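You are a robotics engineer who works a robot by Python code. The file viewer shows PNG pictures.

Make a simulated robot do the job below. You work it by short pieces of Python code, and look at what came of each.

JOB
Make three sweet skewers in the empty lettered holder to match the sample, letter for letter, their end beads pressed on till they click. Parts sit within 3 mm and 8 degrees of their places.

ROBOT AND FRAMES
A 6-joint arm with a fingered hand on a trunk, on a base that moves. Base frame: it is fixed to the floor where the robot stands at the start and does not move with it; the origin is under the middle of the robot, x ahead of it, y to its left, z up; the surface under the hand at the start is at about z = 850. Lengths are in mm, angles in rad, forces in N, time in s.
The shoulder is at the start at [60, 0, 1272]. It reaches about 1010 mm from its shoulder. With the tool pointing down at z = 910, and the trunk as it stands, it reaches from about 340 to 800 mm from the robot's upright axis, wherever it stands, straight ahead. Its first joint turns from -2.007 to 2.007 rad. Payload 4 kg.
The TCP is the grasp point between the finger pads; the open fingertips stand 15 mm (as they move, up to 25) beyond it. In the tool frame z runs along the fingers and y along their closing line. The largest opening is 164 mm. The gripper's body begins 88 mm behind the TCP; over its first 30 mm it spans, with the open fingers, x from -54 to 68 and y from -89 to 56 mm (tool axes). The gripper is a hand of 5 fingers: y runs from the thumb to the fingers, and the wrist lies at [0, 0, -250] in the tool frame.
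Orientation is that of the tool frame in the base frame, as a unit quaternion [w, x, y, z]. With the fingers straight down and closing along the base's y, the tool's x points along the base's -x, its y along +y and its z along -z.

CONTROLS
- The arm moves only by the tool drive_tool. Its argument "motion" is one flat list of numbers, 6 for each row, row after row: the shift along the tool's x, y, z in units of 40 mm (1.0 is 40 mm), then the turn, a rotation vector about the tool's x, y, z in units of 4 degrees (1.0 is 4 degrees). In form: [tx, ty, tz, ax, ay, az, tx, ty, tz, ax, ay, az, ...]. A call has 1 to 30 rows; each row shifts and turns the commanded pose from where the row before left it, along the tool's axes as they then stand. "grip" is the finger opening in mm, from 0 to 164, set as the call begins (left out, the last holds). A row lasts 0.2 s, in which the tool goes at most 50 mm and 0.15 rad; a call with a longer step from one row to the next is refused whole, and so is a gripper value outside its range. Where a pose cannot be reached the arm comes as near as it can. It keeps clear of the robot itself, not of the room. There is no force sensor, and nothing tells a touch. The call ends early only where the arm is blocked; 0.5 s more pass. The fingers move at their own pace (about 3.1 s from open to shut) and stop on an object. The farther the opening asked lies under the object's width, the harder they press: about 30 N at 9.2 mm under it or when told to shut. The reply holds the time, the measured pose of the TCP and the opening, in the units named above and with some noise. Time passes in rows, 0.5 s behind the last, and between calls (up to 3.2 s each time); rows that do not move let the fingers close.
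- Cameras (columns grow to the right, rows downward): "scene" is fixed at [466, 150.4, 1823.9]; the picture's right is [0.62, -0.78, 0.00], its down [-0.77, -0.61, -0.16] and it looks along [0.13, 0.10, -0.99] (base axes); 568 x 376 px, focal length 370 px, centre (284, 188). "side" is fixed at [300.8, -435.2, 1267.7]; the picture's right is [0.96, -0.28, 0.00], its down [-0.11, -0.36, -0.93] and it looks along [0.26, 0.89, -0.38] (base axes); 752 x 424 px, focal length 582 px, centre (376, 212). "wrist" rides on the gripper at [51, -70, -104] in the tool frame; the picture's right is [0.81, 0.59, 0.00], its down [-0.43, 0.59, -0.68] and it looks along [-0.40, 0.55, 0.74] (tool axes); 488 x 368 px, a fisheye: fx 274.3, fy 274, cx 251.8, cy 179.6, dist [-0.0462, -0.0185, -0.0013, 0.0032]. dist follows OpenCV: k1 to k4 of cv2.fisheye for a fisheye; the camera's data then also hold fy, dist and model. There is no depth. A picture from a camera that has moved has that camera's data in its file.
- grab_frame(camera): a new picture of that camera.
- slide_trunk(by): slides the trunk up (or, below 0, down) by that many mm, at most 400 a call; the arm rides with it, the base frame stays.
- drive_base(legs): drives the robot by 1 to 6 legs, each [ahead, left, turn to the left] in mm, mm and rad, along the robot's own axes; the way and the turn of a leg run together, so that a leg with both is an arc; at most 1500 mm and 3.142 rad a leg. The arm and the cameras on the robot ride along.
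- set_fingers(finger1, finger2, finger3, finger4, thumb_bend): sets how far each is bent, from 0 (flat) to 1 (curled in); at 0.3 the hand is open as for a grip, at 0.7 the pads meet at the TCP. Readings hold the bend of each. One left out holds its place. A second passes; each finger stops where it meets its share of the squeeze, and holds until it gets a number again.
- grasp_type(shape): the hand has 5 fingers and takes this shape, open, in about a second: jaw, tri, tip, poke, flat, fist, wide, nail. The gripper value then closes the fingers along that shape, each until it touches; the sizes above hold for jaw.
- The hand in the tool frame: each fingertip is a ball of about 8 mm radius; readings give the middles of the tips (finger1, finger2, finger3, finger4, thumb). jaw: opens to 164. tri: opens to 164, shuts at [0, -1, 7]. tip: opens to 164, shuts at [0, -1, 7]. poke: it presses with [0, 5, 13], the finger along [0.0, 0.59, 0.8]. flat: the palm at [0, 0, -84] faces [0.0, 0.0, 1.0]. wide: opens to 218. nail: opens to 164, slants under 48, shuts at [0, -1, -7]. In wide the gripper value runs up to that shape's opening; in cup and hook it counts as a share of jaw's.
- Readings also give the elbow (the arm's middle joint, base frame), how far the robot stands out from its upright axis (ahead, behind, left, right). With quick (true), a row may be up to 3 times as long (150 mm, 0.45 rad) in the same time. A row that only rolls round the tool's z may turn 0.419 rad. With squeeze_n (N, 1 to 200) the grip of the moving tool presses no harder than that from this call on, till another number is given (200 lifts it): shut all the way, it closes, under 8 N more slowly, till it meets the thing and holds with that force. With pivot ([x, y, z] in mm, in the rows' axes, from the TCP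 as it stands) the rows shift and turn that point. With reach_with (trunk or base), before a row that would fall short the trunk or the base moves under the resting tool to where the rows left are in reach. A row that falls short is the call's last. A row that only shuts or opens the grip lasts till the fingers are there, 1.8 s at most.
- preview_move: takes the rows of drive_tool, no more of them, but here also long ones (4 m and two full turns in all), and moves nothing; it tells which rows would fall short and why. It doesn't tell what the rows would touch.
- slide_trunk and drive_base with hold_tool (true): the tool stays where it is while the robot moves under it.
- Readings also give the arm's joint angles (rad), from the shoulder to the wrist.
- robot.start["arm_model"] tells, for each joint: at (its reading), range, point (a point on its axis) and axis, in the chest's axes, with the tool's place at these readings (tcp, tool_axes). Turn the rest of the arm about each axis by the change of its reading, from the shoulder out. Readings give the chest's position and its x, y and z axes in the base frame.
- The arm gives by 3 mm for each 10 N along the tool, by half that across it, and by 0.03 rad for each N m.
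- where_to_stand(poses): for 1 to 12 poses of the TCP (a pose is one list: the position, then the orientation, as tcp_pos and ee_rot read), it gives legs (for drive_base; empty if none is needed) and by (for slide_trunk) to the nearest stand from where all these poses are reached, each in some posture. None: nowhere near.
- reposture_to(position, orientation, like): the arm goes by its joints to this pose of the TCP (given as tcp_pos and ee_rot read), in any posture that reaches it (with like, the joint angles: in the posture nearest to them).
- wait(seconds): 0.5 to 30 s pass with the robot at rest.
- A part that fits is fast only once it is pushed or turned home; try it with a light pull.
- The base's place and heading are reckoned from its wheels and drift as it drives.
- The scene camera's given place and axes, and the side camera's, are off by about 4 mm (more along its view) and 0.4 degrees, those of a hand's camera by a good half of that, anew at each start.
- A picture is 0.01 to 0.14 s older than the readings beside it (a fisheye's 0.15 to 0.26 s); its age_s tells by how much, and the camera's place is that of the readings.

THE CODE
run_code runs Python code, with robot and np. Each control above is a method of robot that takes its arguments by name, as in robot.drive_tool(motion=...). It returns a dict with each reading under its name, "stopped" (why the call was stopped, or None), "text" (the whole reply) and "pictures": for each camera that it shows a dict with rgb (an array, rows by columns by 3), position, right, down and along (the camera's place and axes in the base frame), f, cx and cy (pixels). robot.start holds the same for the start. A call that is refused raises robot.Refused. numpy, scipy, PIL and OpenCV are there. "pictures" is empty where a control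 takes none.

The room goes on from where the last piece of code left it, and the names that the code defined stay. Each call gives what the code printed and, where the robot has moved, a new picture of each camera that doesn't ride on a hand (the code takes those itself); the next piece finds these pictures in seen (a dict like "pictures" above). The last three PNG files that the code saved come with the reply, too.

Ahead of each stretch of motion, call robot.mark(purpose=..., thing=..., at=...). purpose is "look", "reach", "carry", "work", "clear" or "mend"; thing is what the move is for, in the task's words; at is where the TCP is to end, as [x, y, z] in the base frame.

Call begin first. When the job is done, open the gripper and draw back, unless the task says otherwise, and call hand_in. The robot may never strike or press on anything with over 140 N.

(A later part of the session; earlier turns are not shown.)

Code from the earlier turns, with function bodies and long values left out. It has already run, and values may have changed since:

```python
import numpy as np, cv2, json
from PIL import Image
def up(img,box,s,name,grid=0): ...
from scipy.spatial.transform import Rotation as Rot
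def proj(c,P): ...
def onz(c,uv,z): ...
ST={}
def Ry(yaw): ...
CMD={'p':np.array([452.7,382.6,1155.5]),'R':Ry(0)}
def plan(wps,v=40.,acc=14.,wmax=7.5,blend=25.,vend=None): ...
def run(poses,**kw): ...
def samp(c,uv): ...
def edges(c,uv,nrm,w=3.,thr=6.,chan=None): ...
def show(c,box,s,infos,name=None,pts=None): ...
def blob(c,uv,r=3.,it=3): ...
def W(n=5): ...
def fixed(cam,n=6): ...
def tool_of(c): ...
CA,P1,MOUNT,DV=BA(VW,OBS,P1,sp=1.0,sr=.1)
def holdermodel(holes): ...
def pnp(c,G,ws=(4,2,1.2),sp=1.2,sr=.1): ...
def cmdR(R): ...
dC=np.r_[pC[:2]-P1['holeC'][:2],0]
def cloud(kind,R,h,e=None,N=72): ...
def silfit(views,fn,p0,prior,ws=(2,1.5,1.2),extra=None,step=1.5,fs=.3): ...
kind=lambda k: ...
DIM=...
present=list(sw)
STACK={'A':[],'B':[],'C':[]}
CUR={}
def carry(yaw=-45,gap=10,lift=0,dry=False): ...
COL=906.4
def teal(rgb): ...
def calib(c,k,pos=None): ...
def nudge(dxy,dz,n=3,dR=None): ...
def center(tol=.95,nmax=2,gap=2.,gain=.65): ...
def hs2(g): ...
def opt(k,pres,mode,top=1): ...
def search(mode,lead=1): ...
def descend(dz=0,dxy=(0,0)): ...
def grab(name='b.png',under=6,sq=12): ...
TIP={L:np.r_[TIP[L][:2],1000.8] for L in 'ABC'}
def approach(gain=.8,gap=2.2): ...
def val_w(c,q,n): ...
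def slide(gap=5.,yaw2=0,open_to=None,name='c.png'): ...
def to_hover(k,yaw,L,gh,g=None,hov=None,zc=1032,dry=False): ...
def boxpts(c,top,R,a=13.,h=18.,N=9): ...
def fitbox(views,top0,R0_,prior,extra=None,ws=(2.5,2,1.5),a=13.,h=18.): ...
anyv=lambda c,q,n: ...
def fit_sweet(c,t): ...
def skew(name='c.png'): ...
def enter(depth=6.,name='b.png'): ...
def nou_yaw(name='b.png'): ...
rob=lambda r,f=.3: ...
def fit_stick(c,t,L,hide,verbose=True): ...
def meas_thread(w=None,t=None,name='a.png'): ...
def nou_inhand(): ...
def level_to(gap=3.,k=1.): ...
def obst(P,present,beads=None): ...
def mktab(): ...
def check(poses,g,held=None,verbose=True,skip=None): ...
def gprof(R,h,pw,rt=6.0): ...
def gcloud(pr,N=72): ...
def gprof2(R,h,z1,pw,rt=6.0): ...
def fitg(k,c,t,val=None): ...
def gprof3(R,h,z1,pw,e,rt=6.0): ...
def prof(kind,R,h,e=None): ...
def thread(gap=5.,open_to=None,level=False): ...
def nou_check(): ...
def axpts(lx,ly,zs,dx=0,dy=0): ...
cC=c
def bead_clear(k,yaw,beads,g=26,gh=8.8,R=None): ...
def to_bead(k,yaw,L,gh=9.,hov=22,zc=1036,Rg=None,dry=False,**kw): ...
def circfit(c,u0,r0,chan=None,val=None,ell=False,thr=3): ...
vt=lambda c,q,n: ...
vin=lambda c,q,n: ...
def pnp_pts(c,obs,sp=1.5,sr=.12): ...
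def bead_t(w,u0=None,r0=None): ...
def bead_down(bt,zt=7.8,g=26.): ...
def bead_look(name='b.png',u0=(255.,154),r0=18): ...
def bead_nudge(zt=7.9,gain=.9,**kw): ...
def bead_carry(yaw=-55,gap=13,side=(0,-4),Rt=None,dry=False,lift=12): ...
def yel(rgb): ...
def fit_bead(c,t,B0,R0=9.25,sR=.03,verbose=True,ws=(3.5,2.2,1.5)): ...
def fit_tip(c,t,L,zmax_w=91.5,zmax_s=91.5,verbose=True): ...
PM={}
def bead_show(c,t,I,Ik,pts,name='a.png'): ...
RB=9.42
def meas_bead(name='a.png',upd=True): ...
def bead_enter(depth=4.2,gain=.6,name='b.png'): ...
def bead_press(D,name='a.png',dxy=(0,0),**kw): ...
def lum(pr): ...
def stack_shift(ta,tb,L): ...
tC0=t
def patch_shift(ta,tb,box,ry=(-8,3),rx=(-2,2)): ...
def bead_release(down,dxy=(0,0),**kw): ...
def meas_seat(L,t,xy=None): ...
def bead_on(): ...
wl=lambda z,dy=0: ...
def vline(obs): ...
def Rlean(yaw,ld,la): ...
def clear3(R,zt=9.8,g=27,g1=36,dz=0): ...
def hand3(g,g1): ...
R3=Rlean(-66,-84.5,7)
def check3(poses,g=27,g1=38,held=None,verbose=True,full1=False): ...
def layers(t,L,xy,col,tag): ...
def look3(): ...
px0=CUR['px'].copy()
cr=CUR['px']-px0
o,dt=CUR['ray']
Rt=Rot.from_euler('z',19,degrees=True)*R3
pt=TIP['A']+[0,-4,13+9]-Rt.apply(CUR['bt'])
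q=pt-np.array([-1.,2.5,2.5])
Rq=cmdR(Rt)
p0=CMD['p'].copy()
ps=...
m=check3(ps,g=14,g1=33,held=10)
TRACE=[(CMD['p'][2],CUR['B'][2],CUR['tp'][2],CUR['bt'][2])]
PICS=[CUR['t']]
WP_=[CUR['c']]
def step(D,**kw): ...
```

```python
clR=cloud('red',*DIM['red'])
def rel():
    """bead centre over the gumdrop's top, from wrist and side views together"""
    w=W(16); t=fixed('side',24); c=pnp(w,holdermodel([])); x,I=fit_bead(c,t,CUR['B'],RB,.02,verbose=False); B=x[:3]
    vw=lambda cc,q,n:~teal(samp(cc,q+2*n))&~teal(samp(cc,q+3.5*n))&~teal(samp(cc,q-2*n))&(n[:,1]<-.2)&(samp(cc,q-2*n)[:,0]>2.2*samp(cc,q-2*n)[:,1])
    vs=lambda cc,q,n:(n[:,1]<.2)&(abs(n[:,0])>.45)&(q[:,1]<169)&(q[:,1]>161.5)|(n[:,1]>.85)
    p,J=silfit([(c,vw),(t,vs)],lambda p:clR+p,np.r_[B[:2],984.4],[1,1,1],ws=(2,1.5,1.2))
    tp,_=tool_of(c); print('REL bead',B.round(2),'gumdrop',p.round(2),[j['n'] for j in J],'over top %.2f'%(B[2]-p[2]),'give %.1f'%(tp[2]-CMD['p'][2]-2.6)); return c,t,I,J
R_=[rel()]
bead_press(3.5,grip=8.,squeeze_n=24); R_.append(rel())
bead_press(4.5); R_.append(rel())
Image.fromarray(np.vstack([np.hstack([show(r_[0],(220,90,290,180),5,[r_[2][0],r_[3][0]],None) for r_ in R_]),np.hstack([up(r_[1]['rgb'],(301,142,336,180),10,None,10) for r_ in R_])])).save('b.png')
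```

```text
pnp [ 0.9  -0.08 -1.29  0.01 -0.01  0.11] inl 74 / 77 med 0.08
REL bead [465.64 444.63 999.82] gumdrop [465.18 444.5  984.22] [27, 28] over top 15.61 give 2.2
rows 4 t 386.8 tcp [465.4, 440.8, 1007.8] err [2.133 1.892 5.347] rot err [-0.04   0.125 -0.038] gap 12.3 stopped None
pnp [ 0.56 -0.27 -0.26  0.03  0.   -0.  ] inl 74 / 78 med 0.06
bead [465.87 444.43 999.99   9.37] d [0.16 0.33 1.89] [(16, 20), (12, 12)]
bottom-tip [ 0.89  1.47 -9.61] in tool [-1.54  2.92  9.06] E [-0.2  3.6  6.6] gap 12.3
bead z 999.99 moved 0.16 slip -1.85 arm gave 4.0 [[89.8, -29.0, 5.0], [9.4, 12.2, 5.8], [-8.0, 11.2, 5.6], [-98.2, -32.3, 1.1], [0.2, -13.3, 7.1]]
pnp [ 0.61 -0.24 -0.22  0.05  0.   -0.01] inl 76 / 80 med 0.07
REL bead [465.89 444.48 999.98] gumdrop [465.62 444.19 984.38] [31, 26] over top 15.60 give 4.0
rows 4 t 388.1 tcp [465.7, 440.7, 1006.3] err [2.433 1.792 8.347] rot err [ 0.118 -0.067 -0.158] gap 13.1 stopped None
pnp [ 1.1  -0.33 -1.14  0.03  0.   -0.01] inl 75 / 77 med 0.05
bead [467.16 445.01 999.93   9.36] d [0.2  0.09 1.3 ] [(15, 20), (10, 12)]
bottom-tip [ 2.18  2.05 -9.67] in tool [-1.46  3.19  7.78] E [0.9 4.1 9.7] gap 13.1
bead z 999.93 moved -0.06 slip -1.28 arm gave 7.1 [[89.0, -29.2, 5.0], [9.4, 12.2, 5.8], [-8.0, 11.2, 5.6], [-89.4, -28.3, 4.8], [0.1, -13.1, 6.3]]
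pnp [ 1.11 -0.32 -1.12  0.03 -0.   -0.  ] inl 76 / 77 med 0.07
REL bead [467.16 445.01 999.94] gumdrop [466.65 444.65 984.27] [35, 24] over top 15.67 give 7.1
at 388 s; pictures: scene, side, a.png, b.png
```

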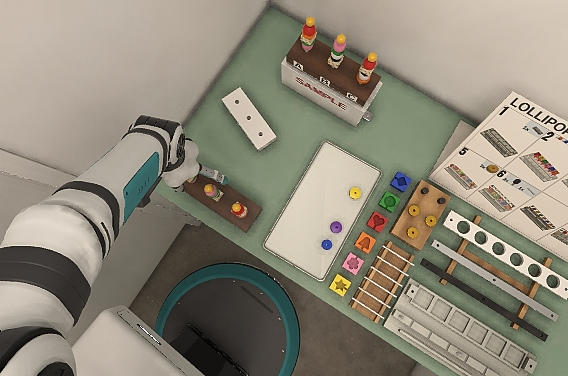

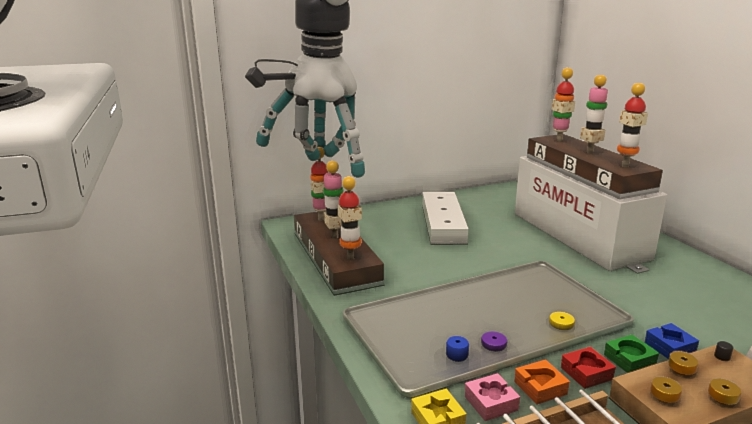

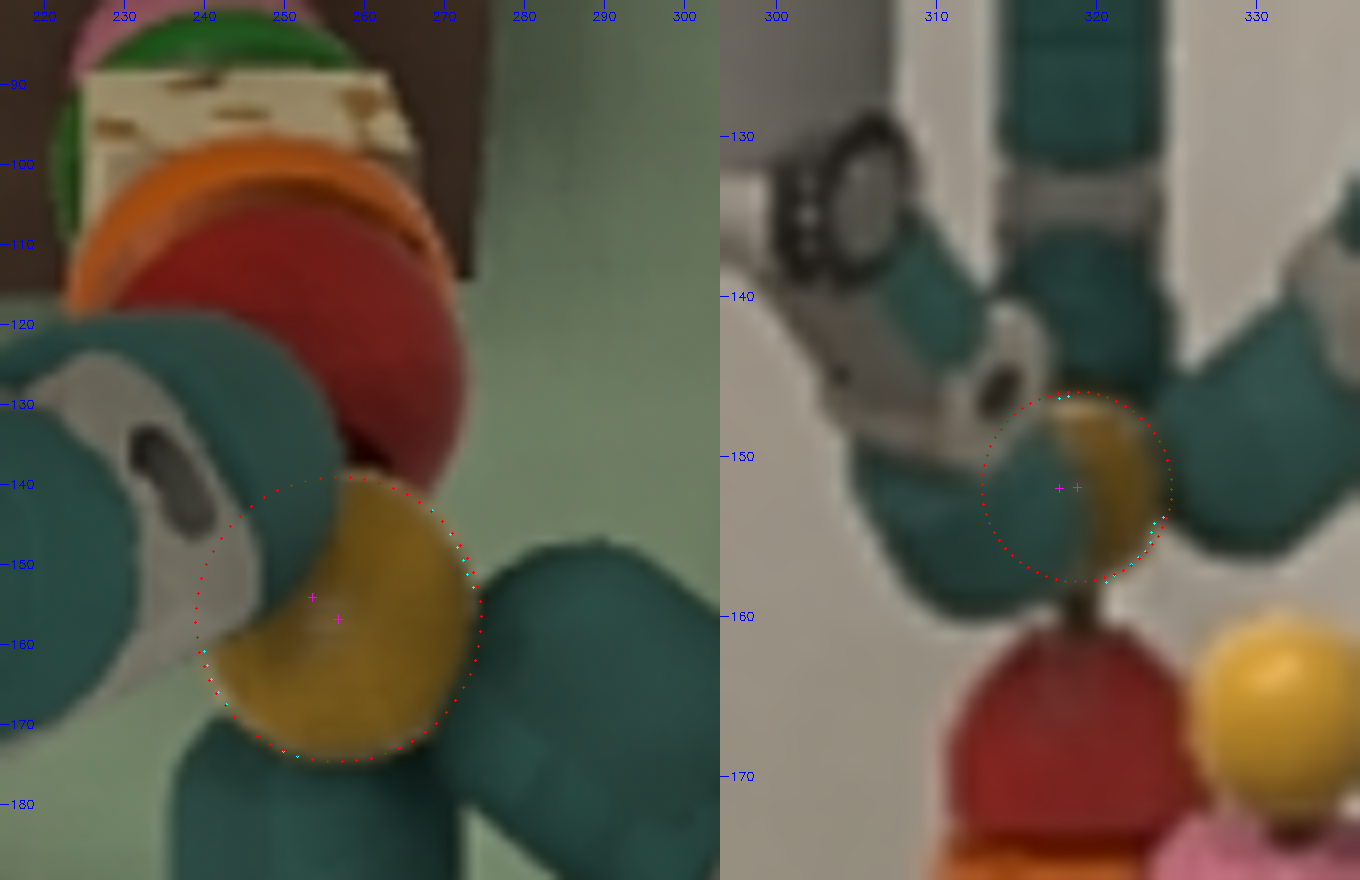

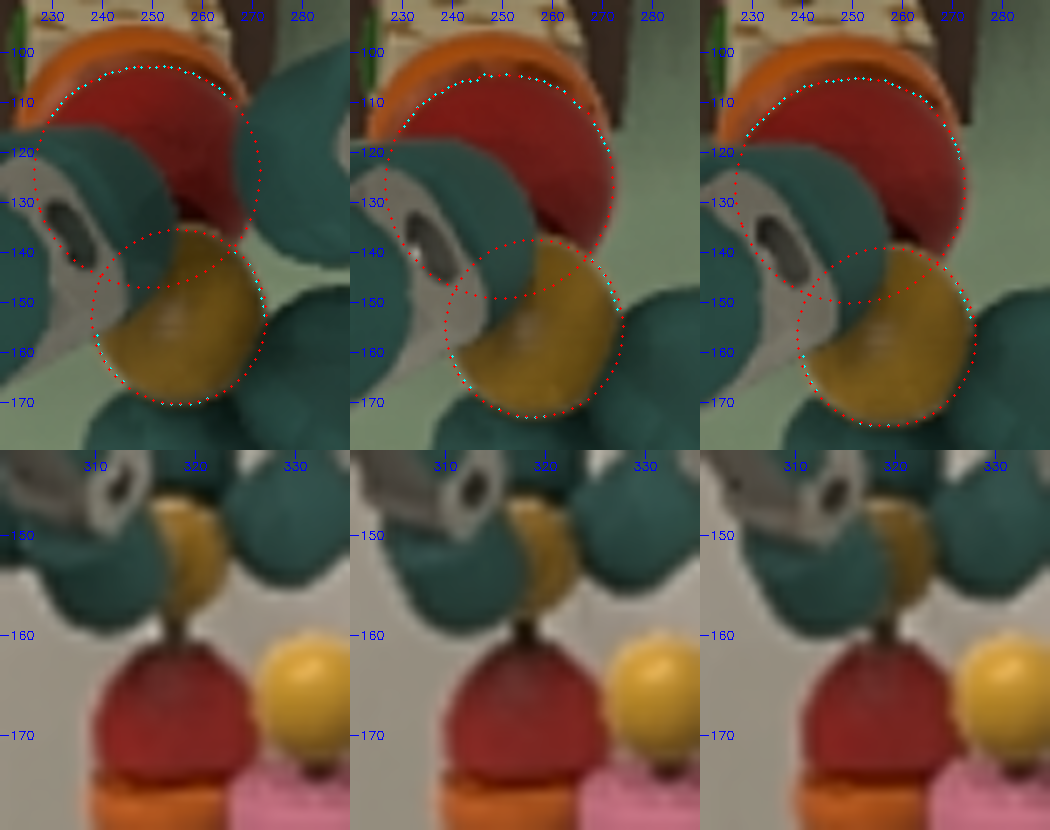

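```python
bead_press(7.5,dxy=(-2.4,-2.),grip=3.,squeeze_n=34); R_.append(rel())
```

```text
rows 5 t 389.2 tcp [463.9, 440.5, 1003.6] err [ 3.033  3.592 13.147] rot err [ 0.295 -0.518 -0.188] gap 13.6 stopped None
pnp [ 1.04  0.05  0.4   0.02 -0.01  0.03] inl 75 / 77 med 0.08
bead [465.74 444.89 999.74   9.36] d [0.43 0.56 2.11] [(14, 19), (9, 13)]
bottom-tip [ 0.76  1.93 -9.85] in tool [-1.1   4.01  5.74] E [ 1.4  5.4 14.9] gap 13.6
bead z 999.74 moved -0.18 slip -2.05 arm gave 12.3 [[90.4, -28.5, 5.3], [10.4, 12.0, 6.4], [-7.8, 11.5, 5.1], [-89.4, -28.3, 4.8], [0.6, -12.3, 4.6]]
pnp [ 1.04  0.02  0.36  0.02 -0.01  0.03] inl 75 / 77 med 0.06
REL bead [465.79 444.91 999.66] gumdrop [465.38 444.57 984.2 ] [29, 27] over top 15.46 give 12.3
at 389 s; pictures: scene, side, a.png
```

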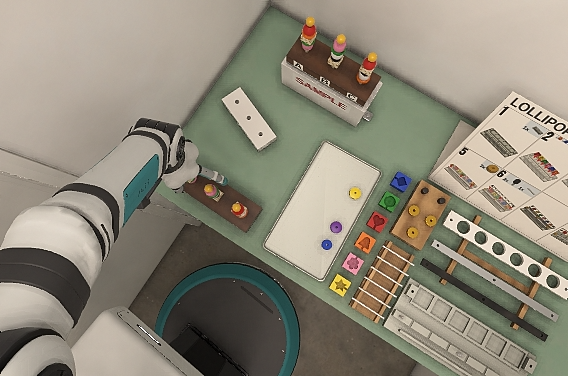

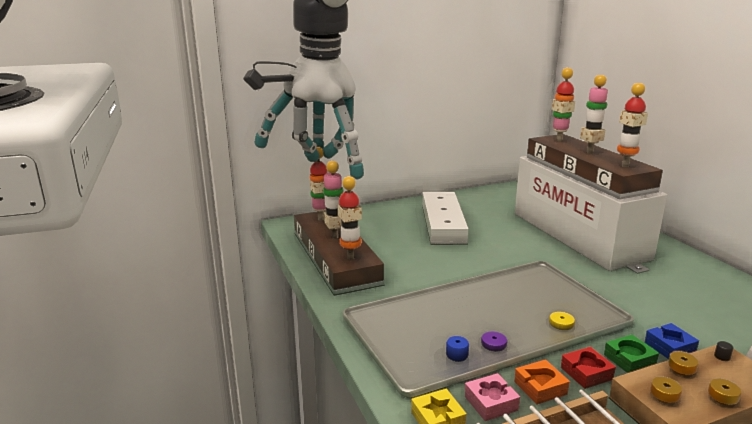

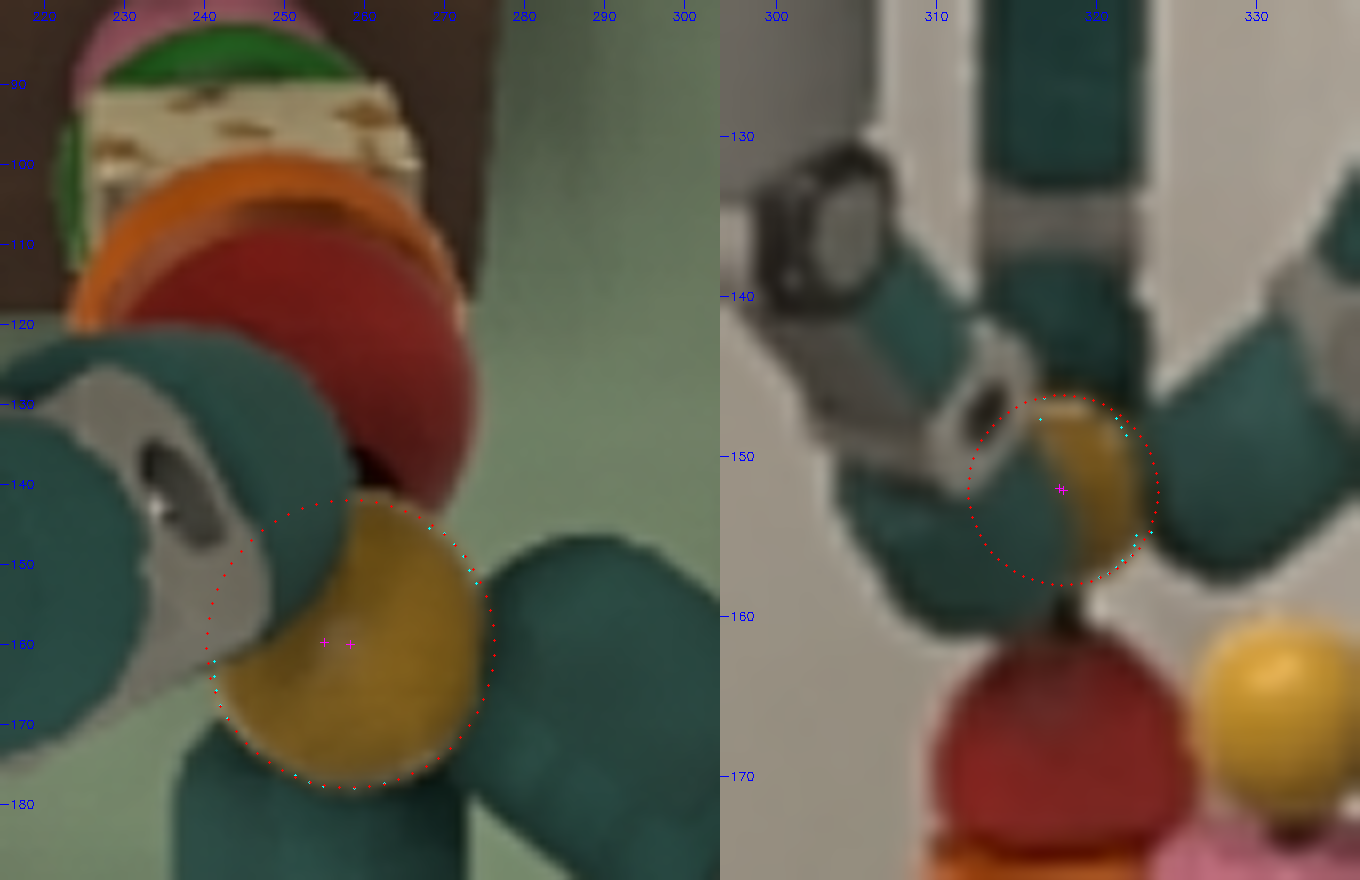

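```python
t_press=R_[-1][1]
bead_press(-21.5,dxy=(1.6,1.8),grip=12.,squeeze_n=10); 
c_=CUR['B'][2]; t_pull=fixed('side',24)
for nm,bx in (('gumdrop',(310,162,324,175)),('orange/nougat',(310,174,322,190)),('green/pink',(311,190,322,208))): print(nm,patch_shift(t_press,t_pull,bx))
Image.fromarray(np.hstack([up(x_['rgb'],(295,135,350,230),9,None,10) for x_ in (t_press,t_pull)])).save('b.png')
```

```text
rows 10 t 391.7 tcp [463.4, 438.9, 1012.1] err [0.933 0.192 0.147] rot err [-0.196  0.071 -0.143] gap 12.2 stopped None
pnp [ 1.42 -0.55 -0.42  0.02 -0.01  0.02] inl 79 / 81 med 0.07
bead [ 465.07  443.98 1004.82    9.3 ] d [-0.17 -0.15 -3.53] [(21, 25), (10, 14)]
stick [-0.    0.01  0.28 -0.04] [(12, 20)] tip [ 465.08  442.95 1000.6 ]
bottom-tip [-0.02  1.03 -4.78] in tool [-1.5   3.63  9.23] E [-0.7  2.9  2. ] gap 12.2
bead z 1004.82 moved 5.07 slip 3.5 arm gave -0.6 [[106.7, -34.6, -4.9], [10.9, 13.1, 6.4], [-9.5, 12.5, 6.0], [-108.5, -34.9, -6.9], [0.0, -14.7, 6.7]]
gumdrop [-0.4   -2.65   0.012]
orange/nougat [-0.55  -2.65   0.025]
green/pink [-0.55  -2.75   0.016]
at 392 s; pictures: scene, side, a.png, b.png
```

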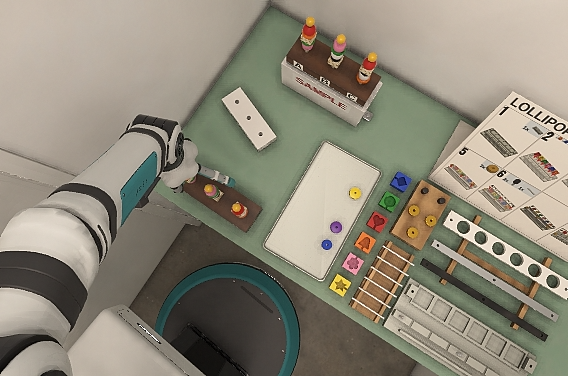

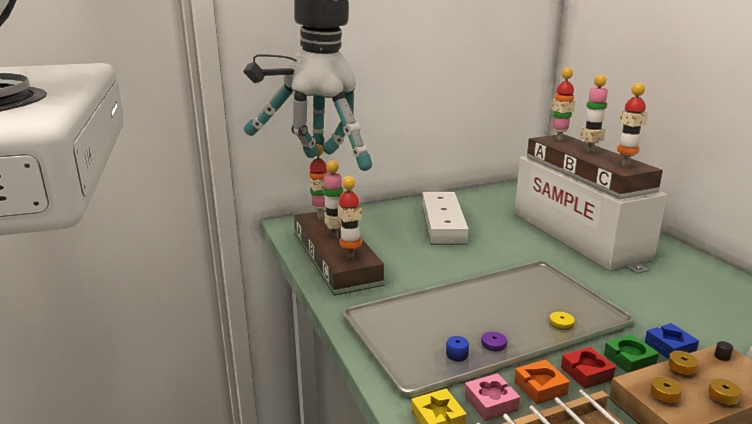

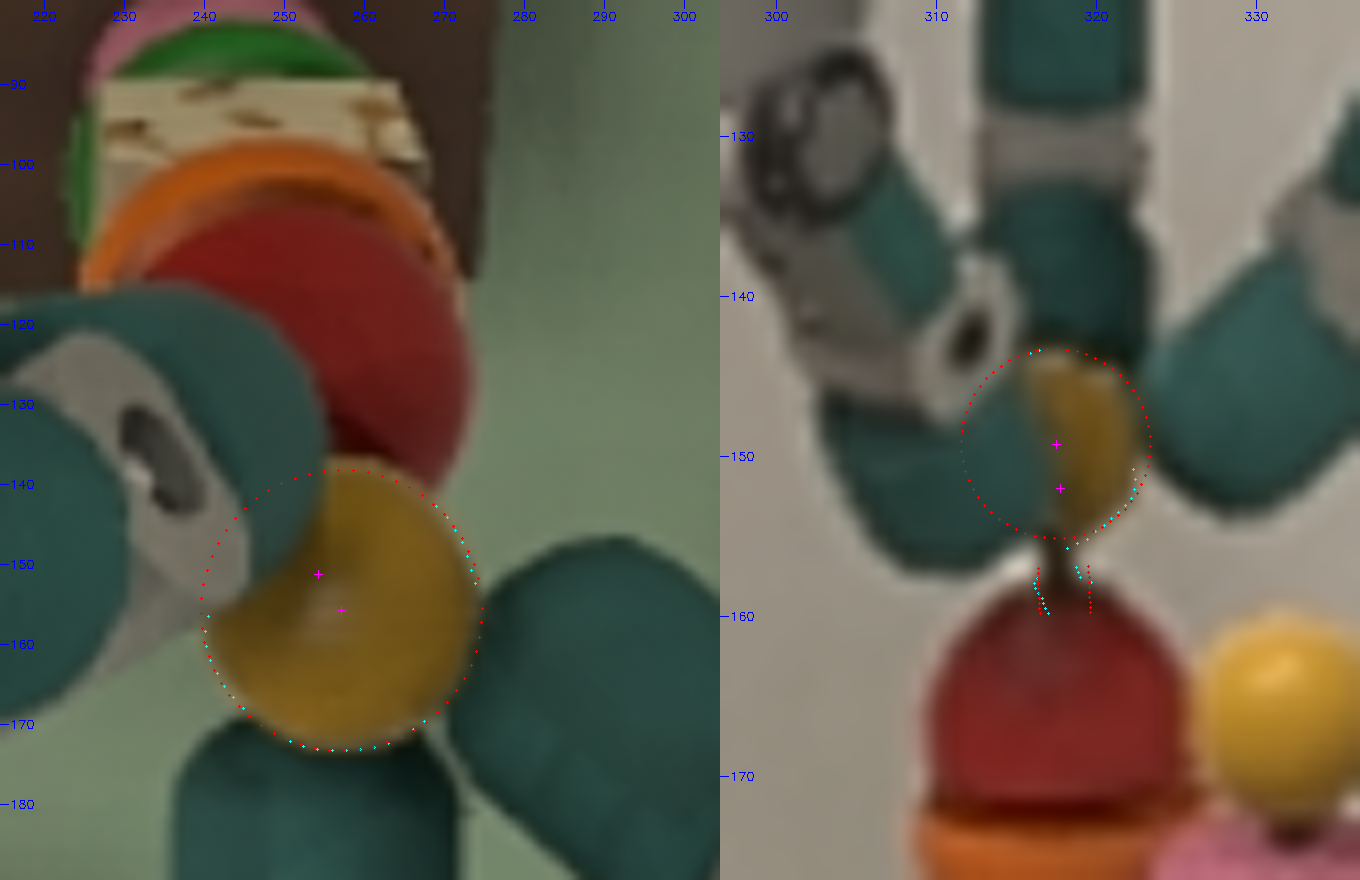

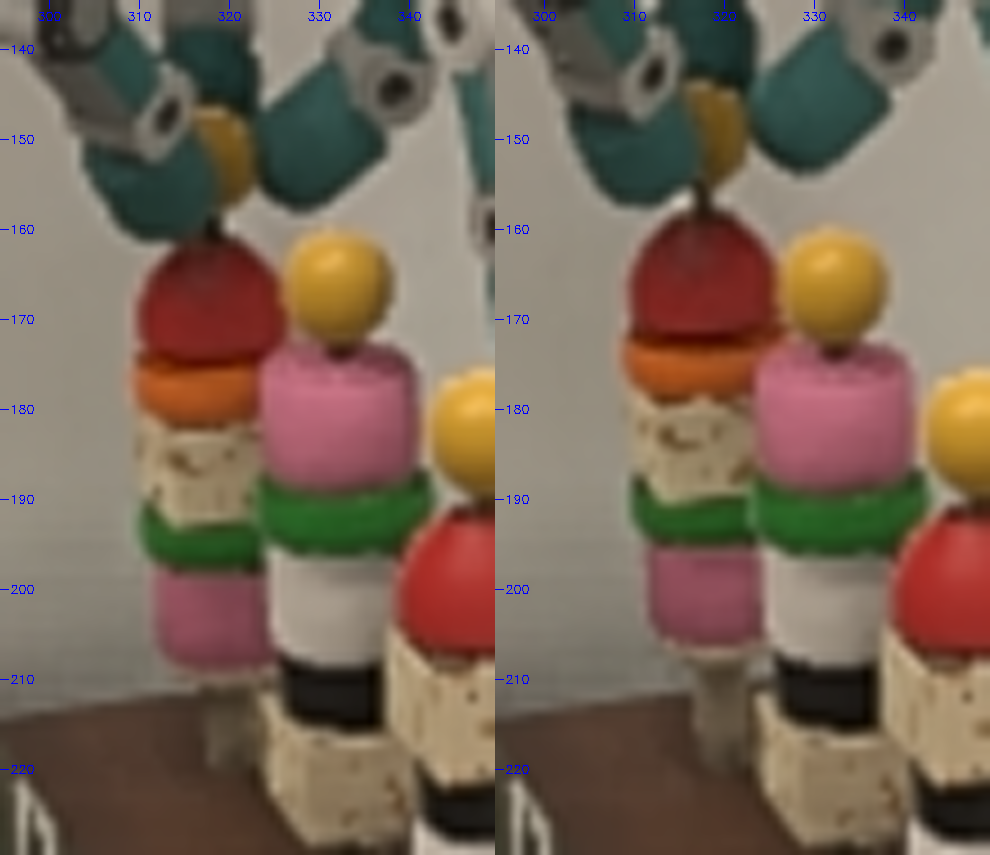

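```python
bead_release(7.5,dxy=(-.3,-.6))
end=np.array([490.,345.,1135.]); robot.mark(purpose='clear',thing='the three skewers',at=end.tolist())
p0=CMD['p'].copy(); Rq=cmdR(Ry(-45))
ps=plan([(p0+[0,0,62],CMD['R']),(end,Rq)],30,7,blend=[25]); print(len(ps),check(ps,27),check(ps,100))
run(ps+[ps[-1]]*3,grip=164.,squeeze_n=200)
w=W(16); t=fixed('side',32); s=fixed('scene',16); c=pnp(w,holdermodel([]))
show(c,(60,0,460,260),3,[],'a.png')
Image.fromarray(np.hstack([up(t['rgb'],(285,135,395,300),6,None,10),up(t['rgb'],(520,55,670,220),6,None,10)])).save('b.png')
```

```text
rows 3 t 392.8 tcp [464.8, 438.3, 1007.7] err [2.633 0.192 3.247] rot err [-0.196  0.071 -0.143] gap 12.5 stopped None
rows 2 t 394.2 tcp [464.7, 438.3, 1007.5] err [2.533 0.192 3.047] rot err [-0.196  0.071 -0.143] gap 27.6 stopped None
clear {'stickB': 5}
clear {'stickB': 5}
10 4.946354459297927 4.946354459297927
rows 13 t 397.0 tcp [491.0, 346.7, 1138.3] err [1.  1.7 3.3] rot err [-0.331  0.034 -0.14 ] gap 164.0 stopped None
pnp [-0.24  1.52  0.23  0.01 -0.25  0.18] inl 71 / 76 med 0.21
at 397 s; pictures: scene, side, a.png, b.png
```

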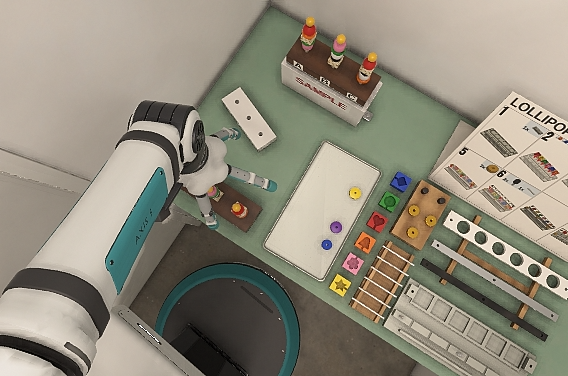

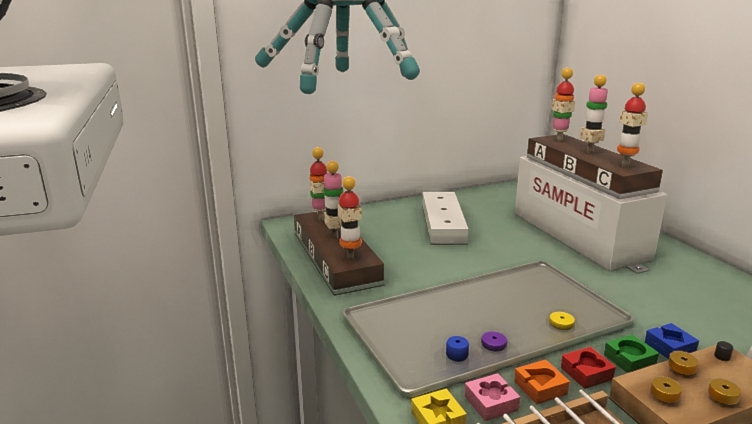

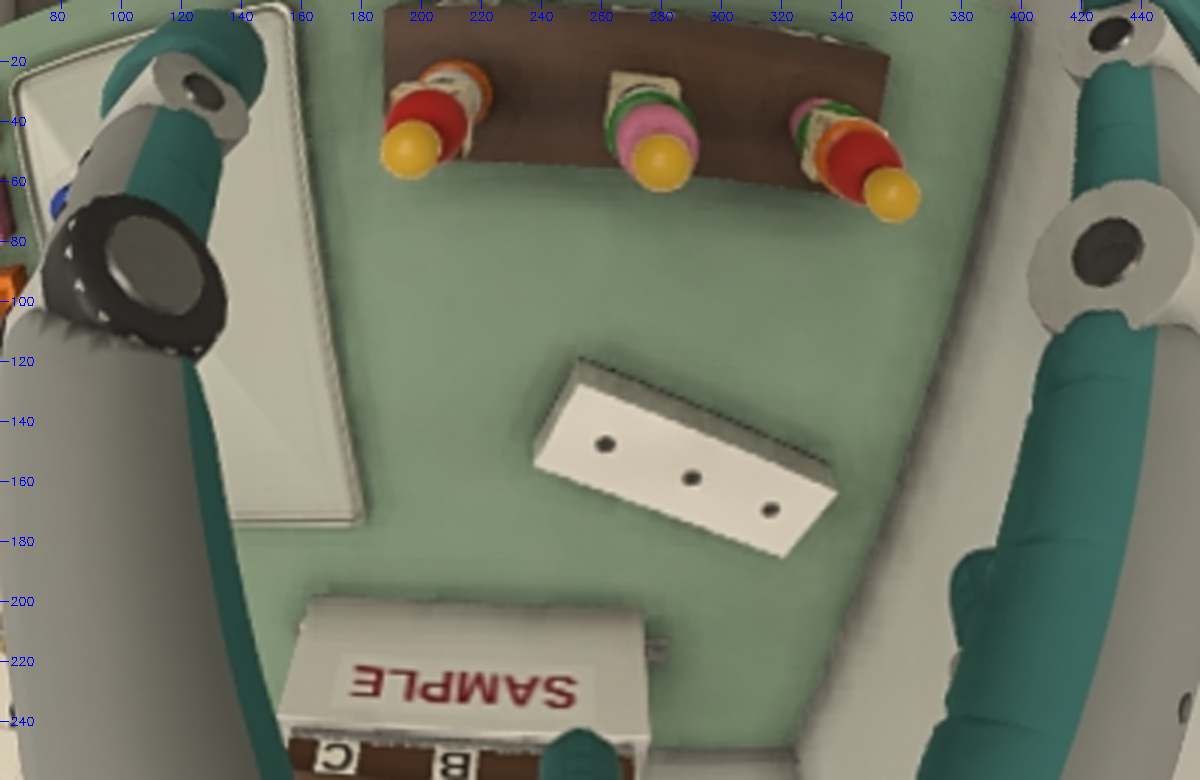

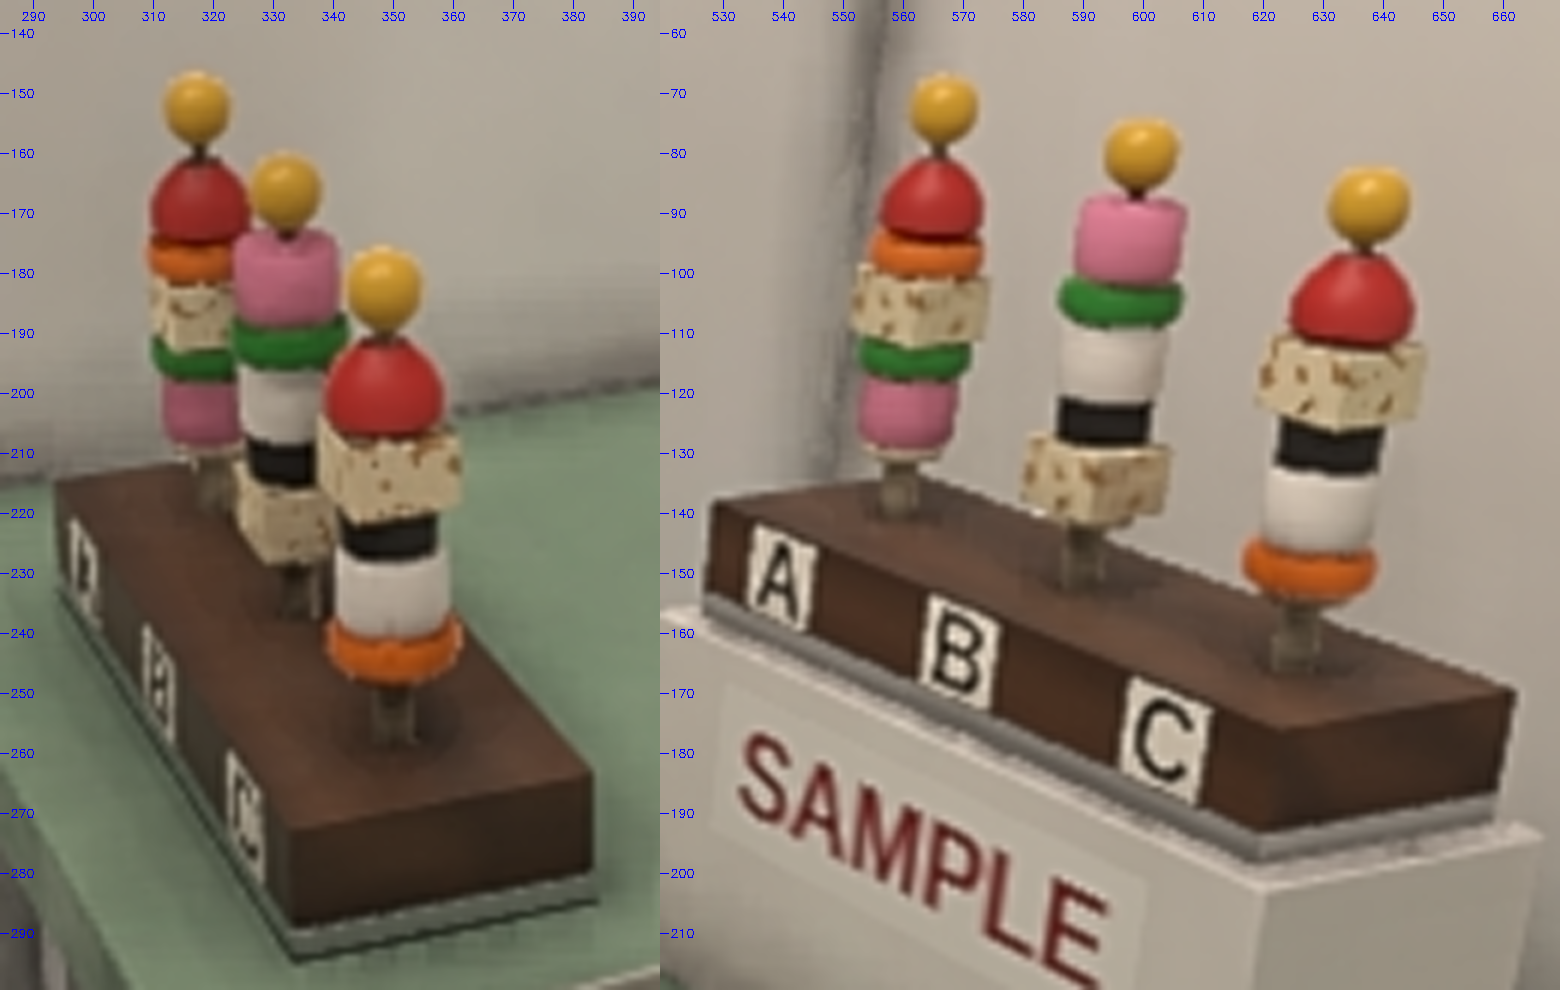

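```python
II=[];IW=[]
for L in 'ABC':
    H=P1['hole'+L]+(dC if L=='C' else 0); x,I=fit_bead(c,t,np.r_[H[:2],999.4],9.2,.3,verbose=False,ws=(3,2,1.5))
    print(L,'bead',x.round(1),'off the hole axis',(x[:2]-H[:2]).round(1),'lean deg',round(float(np.degrees(np.linalg.norm(x[:2]-H[:2])/125)),1))
    II+=layers(t,L,H[:2]+.6*(x[:2]-H[:2]),COL,'mine')
    i=[kind(k) for k in STACK[L]].index('nou'); z=COL+sum(DIM[kind(k)][1] for k in STACK[L][:i+1]); top=np.r_[H[:2]+.6*(x[:2]-H[:2]),z]
    beige=lambda rgb:(rgb[...,0]>rgb[...,2]*1.15)&(rgb[...,1]>.8*rgb[...,0])&(rgb[...,1]<1.02*rgb[...,0])&(rgb[...,0]>70)&(rgb[...,2]>.55*rgb[...,0])
    vb=lambda cc,q,n:beige(samp(cc,q-1.6*n))&~beige(samp(cc,q+1.8*n))
    p,J=silfit([(c,vb),(t,vb)],lambda p:Rot.from_euler('z',p[2],degrees=True).apply(cloud('nou',*DIM['nou']))+top+[p[0],p[1],0],[0,0,5.3],[.6,.6,10],ws=(2,1.5,1.2)); print('   nougat',p.round(1),[(j['n'],j['N']) for j in J]); IW.append(J[0])
show(c,(180,10,372,80),8,IW,'a.png')
print({k:(blob(t,blob(t,proj(t,P1[k]),3,2),3.)-proj(t,P1[k])).round(1).tolist() for k in present})
```

```text
A bead [465.3 444.  999.    9. ] off the hole axis [0.7 0.9] lean deg 0.5
mine A [('pink', np.float64(0.83), 5), ('green', np.float64(0.36), 9), ('nou', np.float64(0.34), 8), ('or', np.float64(-0.19), 7), ('red', np.float64(-0.44), 9)] bead over collar 92.5 [-0.43  0.5   8.81] 27
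   nougat [ 0.6 -0.6  8.6] [(20, 22), (8, 13)]
B bead [472.2 368.7 998.9   9. ] off the hole axis [1.1 0.7] lean deg 0.6
mine B [('nou', np.float64(-0.85), 7), ('white', np.float64(0.13), 8), ('green', np.float64(0.51), 8)] bead over collar 92.49 [-0.11  0.49  8.84] 22
   nougat [ 0.8 -0.1 11.8] [(17, 25), (15, 19)]
C bead [477.5 291.9 998.9   9.2] off the hole axis [-0.1 -0.4] lean deg 0.2
mine C [('or', np.float64(0.46), 8), ('nou', np.float64(-0.38), 8), ('red', np.float64(-0.48), 6)] bead over collar 92.45 [-0.35  0.45  8.84] 23
   nougat [-0.5 -0.4 10.4] [(9, 11), (36, 37)]
{'yellow': [-0.1, 0.0], 'purple': [-0.0, 0.0], 'blue': [0.0, -0.0]}
at 397 s; pictures: a.png
```

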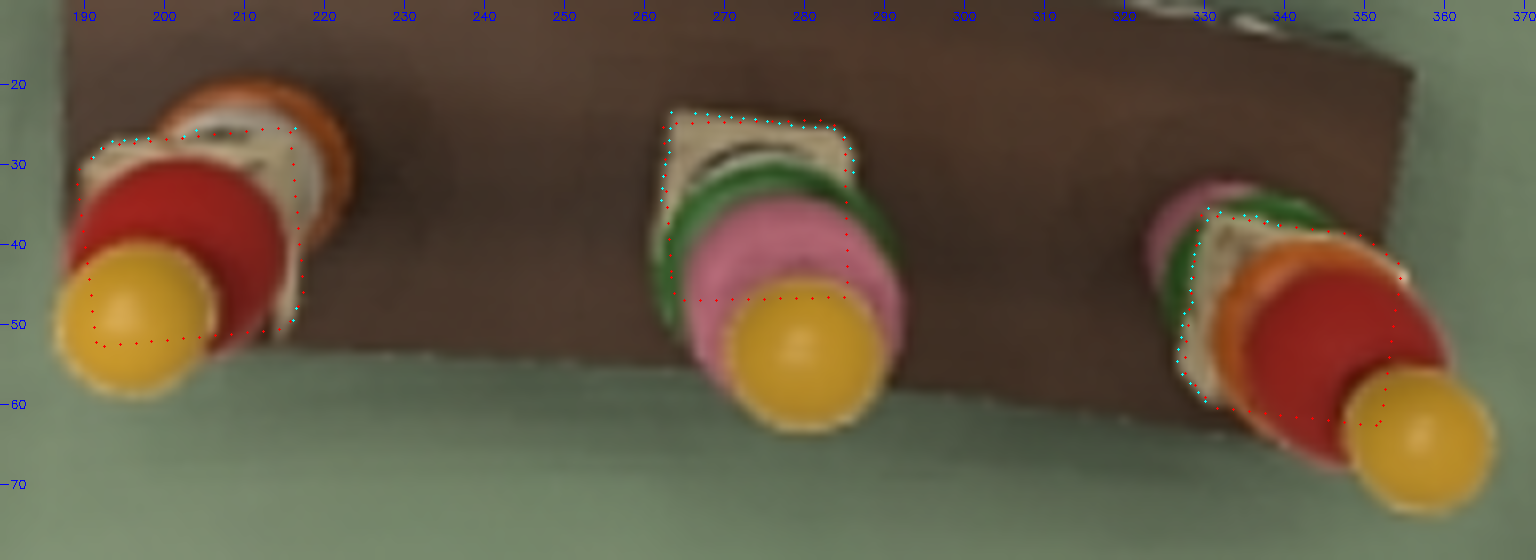

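```python
def edge_dir(a,b,z,N=16,w_=1.8):
    a=np.array(a,float);b=np.array(b,float); uv=a+np.linspace(0,1,N)[:,None]*(b-a); d=(b-a)/np.linalg.norm(b-a); n=np.tile([d[1],-d[0]],(N,1))
    q,ok=edges(c,uv,n,w_,3.); P=np.array([onz(c,x_,z) for x_ in q[ok]])[:,:2]; m=P.mean(0); v=np.linalg.svd(P-m)[2][0]
    return round(float((np.degrees(np.arctan2(v[1],v[0]))+45)%90-45),1),int(ok.sum()),round(float(np.std((P-m)@[-v[1],v[0]])),2)
print('holder',edge_dir((225,53.5),(262,55.3),885.5),np.degrees(np.arctan2(*(P1['holeA']-P1['holeC'])[[1,0]]))-90)
print('B',edge_dir((265,23.4),(283,25.5),COL+4))
print('A',edge_dir((329.8,38),(327,52),COL+32),edge_dir((332,35.8),(343,38.3),COL+32))
print('C',edge_dir((193.5,27),(213,25.8),COL+45),edge_dir((217.2,36),(216.5,48),COL+45))
# the same for C in the side view: its lower front edges
H=P1['holeC']+dC; p,J=silfit([(t,lambda cc,q,n:(q[:,1]>207)&(q[:,0]>340))],lambda p:Rot.from_euler('z',p[2],degrees=True).apply(cloud('nou',*DIM['nou']))+[H[0]+p[0],H[1]+p[1],COL+59.9],[0,0,5.3],[.4,.4,10],ws=(2,1.5,1.2)); print('C side',p.round(1),J[0]['n'],J[0]['N'])
Image.fromarray(np.hstack([up(c['rgb'],(182,14,228,64),14,None,10),show(t,(328,192,372,242),14,J,None)])).save('a.png')
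```

```text
holder (4.2, 16, 0.29) 4.961866609999632
B (2.9, 16, 0.09)
A (4.2, 16, 0.32) (3.4, 16, 0.19)
C (10.8, 13, 0.52) (7.4, 12, 0.96)
C side [-0.6 -0.2 12.2] 32 35
at 397 s; pictures: a.png
```

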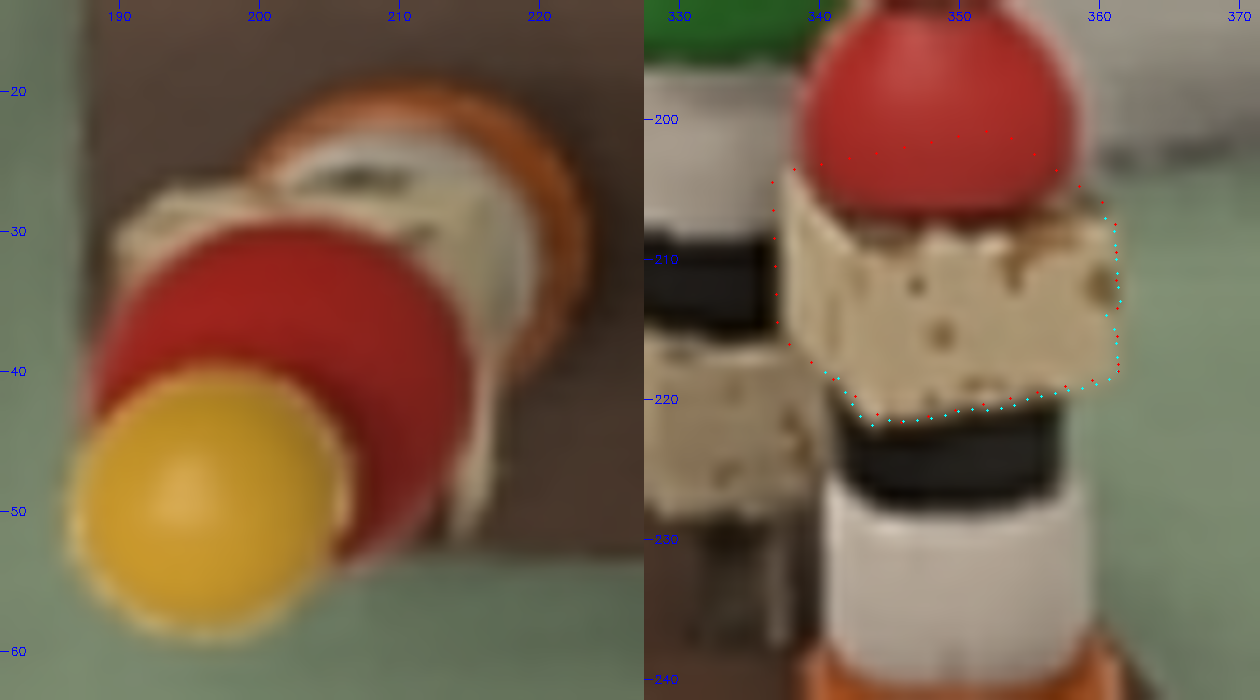

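```python
cnow=c; c=cC
print('close picture: bottom edge',edge_dir((238,109.7),(276,111),COL+42,N=24,w_=2.5),'holder',edge_dir((285,131),(330,133.5),885.5,w_=2.5))
H=P1['holeC']+dC
beige=lambda rgb:(rgb[...,0]>rgb[...,2]*1.15)&(rgb[...,1]>.8*rgb[...,0])&(rgb[...,1]<1.02*rgb[...,0])&(rgb[...,0]>60)&(rgb[...,2]>.5*rgb[...,0])
ims=[]
for cc,box,sc in ((cC,(222,92,292,162),9),(cnow,(180,10,225,55),14)):
    p,(top,Rn),J=fitbox([(cc,lambda c_,q,n:~teal(samp(c_,q+2*n))&~teal(samp(c_,q-2*n))&beige(samp(c_,q-1.5*n)))],np.r_[H[:2],COL+59.9],Rot.from_euler('z',5,degrees=True),[1,1,.2,.3,.3,8],a=12.8,ws=(2.5,2,1.5,1.2))
    print(p.round(2),'yaw',round(5+p[5],1),J[0]['n'],J[0]['N']); ims.append(show(cc,box,sc,J,None))
c=cnow
Image.fromarray(np.hstack(ims)).save('a.png')
for nm,bx in (('left spots',(341,208,350,219)),('right spots',(352,207,360,216)),('left face',(337,206,345,218))): print(nm,patch_shift(tC0,t,bx,ry=(-2,2)))
```

```text
close picture: bottom edge (6.4, 24, 0.15) holder (4.9, 16, 0.13)
[0.68 0.17 0.02 0.04 0.04 0.54] yaw 5.5 18 19
[-0.64 -0.52 -0.03 -0.09  0.1   5.04] yaw 10.0 24 27
left spots [-0.6   -0.     0.055]
right spots [-0.5    0.15   0.023]
left face [-0.65  -0.     0.027]
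at 397 s; pictures: a.png
```

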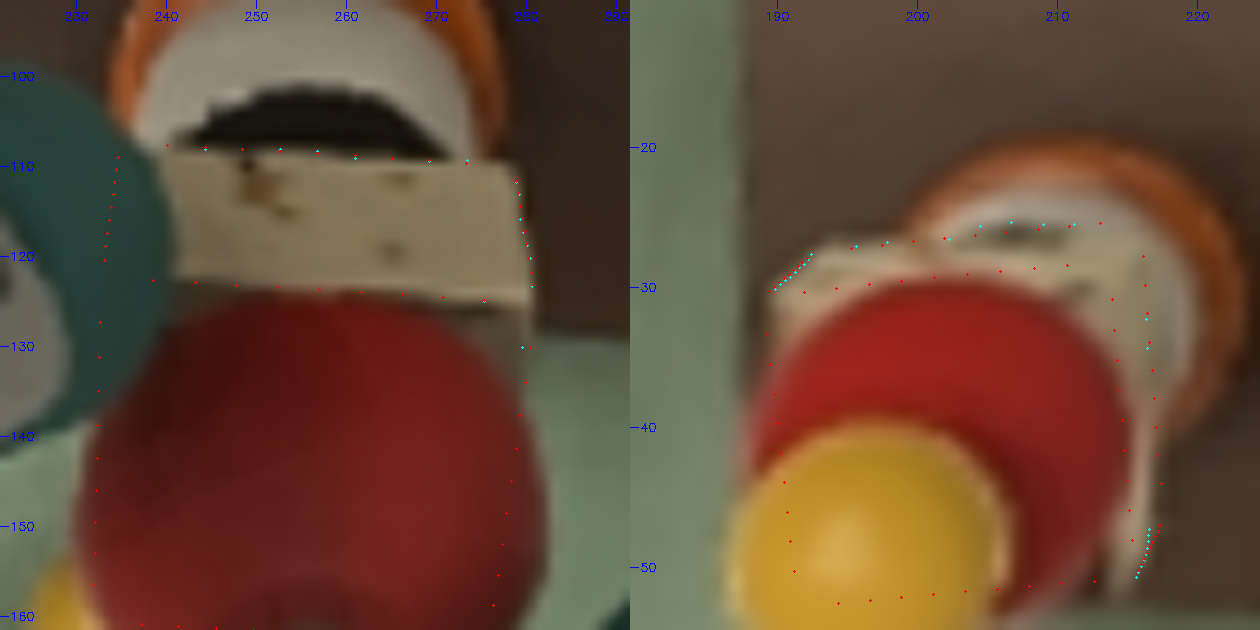

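Request:
hand_in()

```text
Handed in.
```

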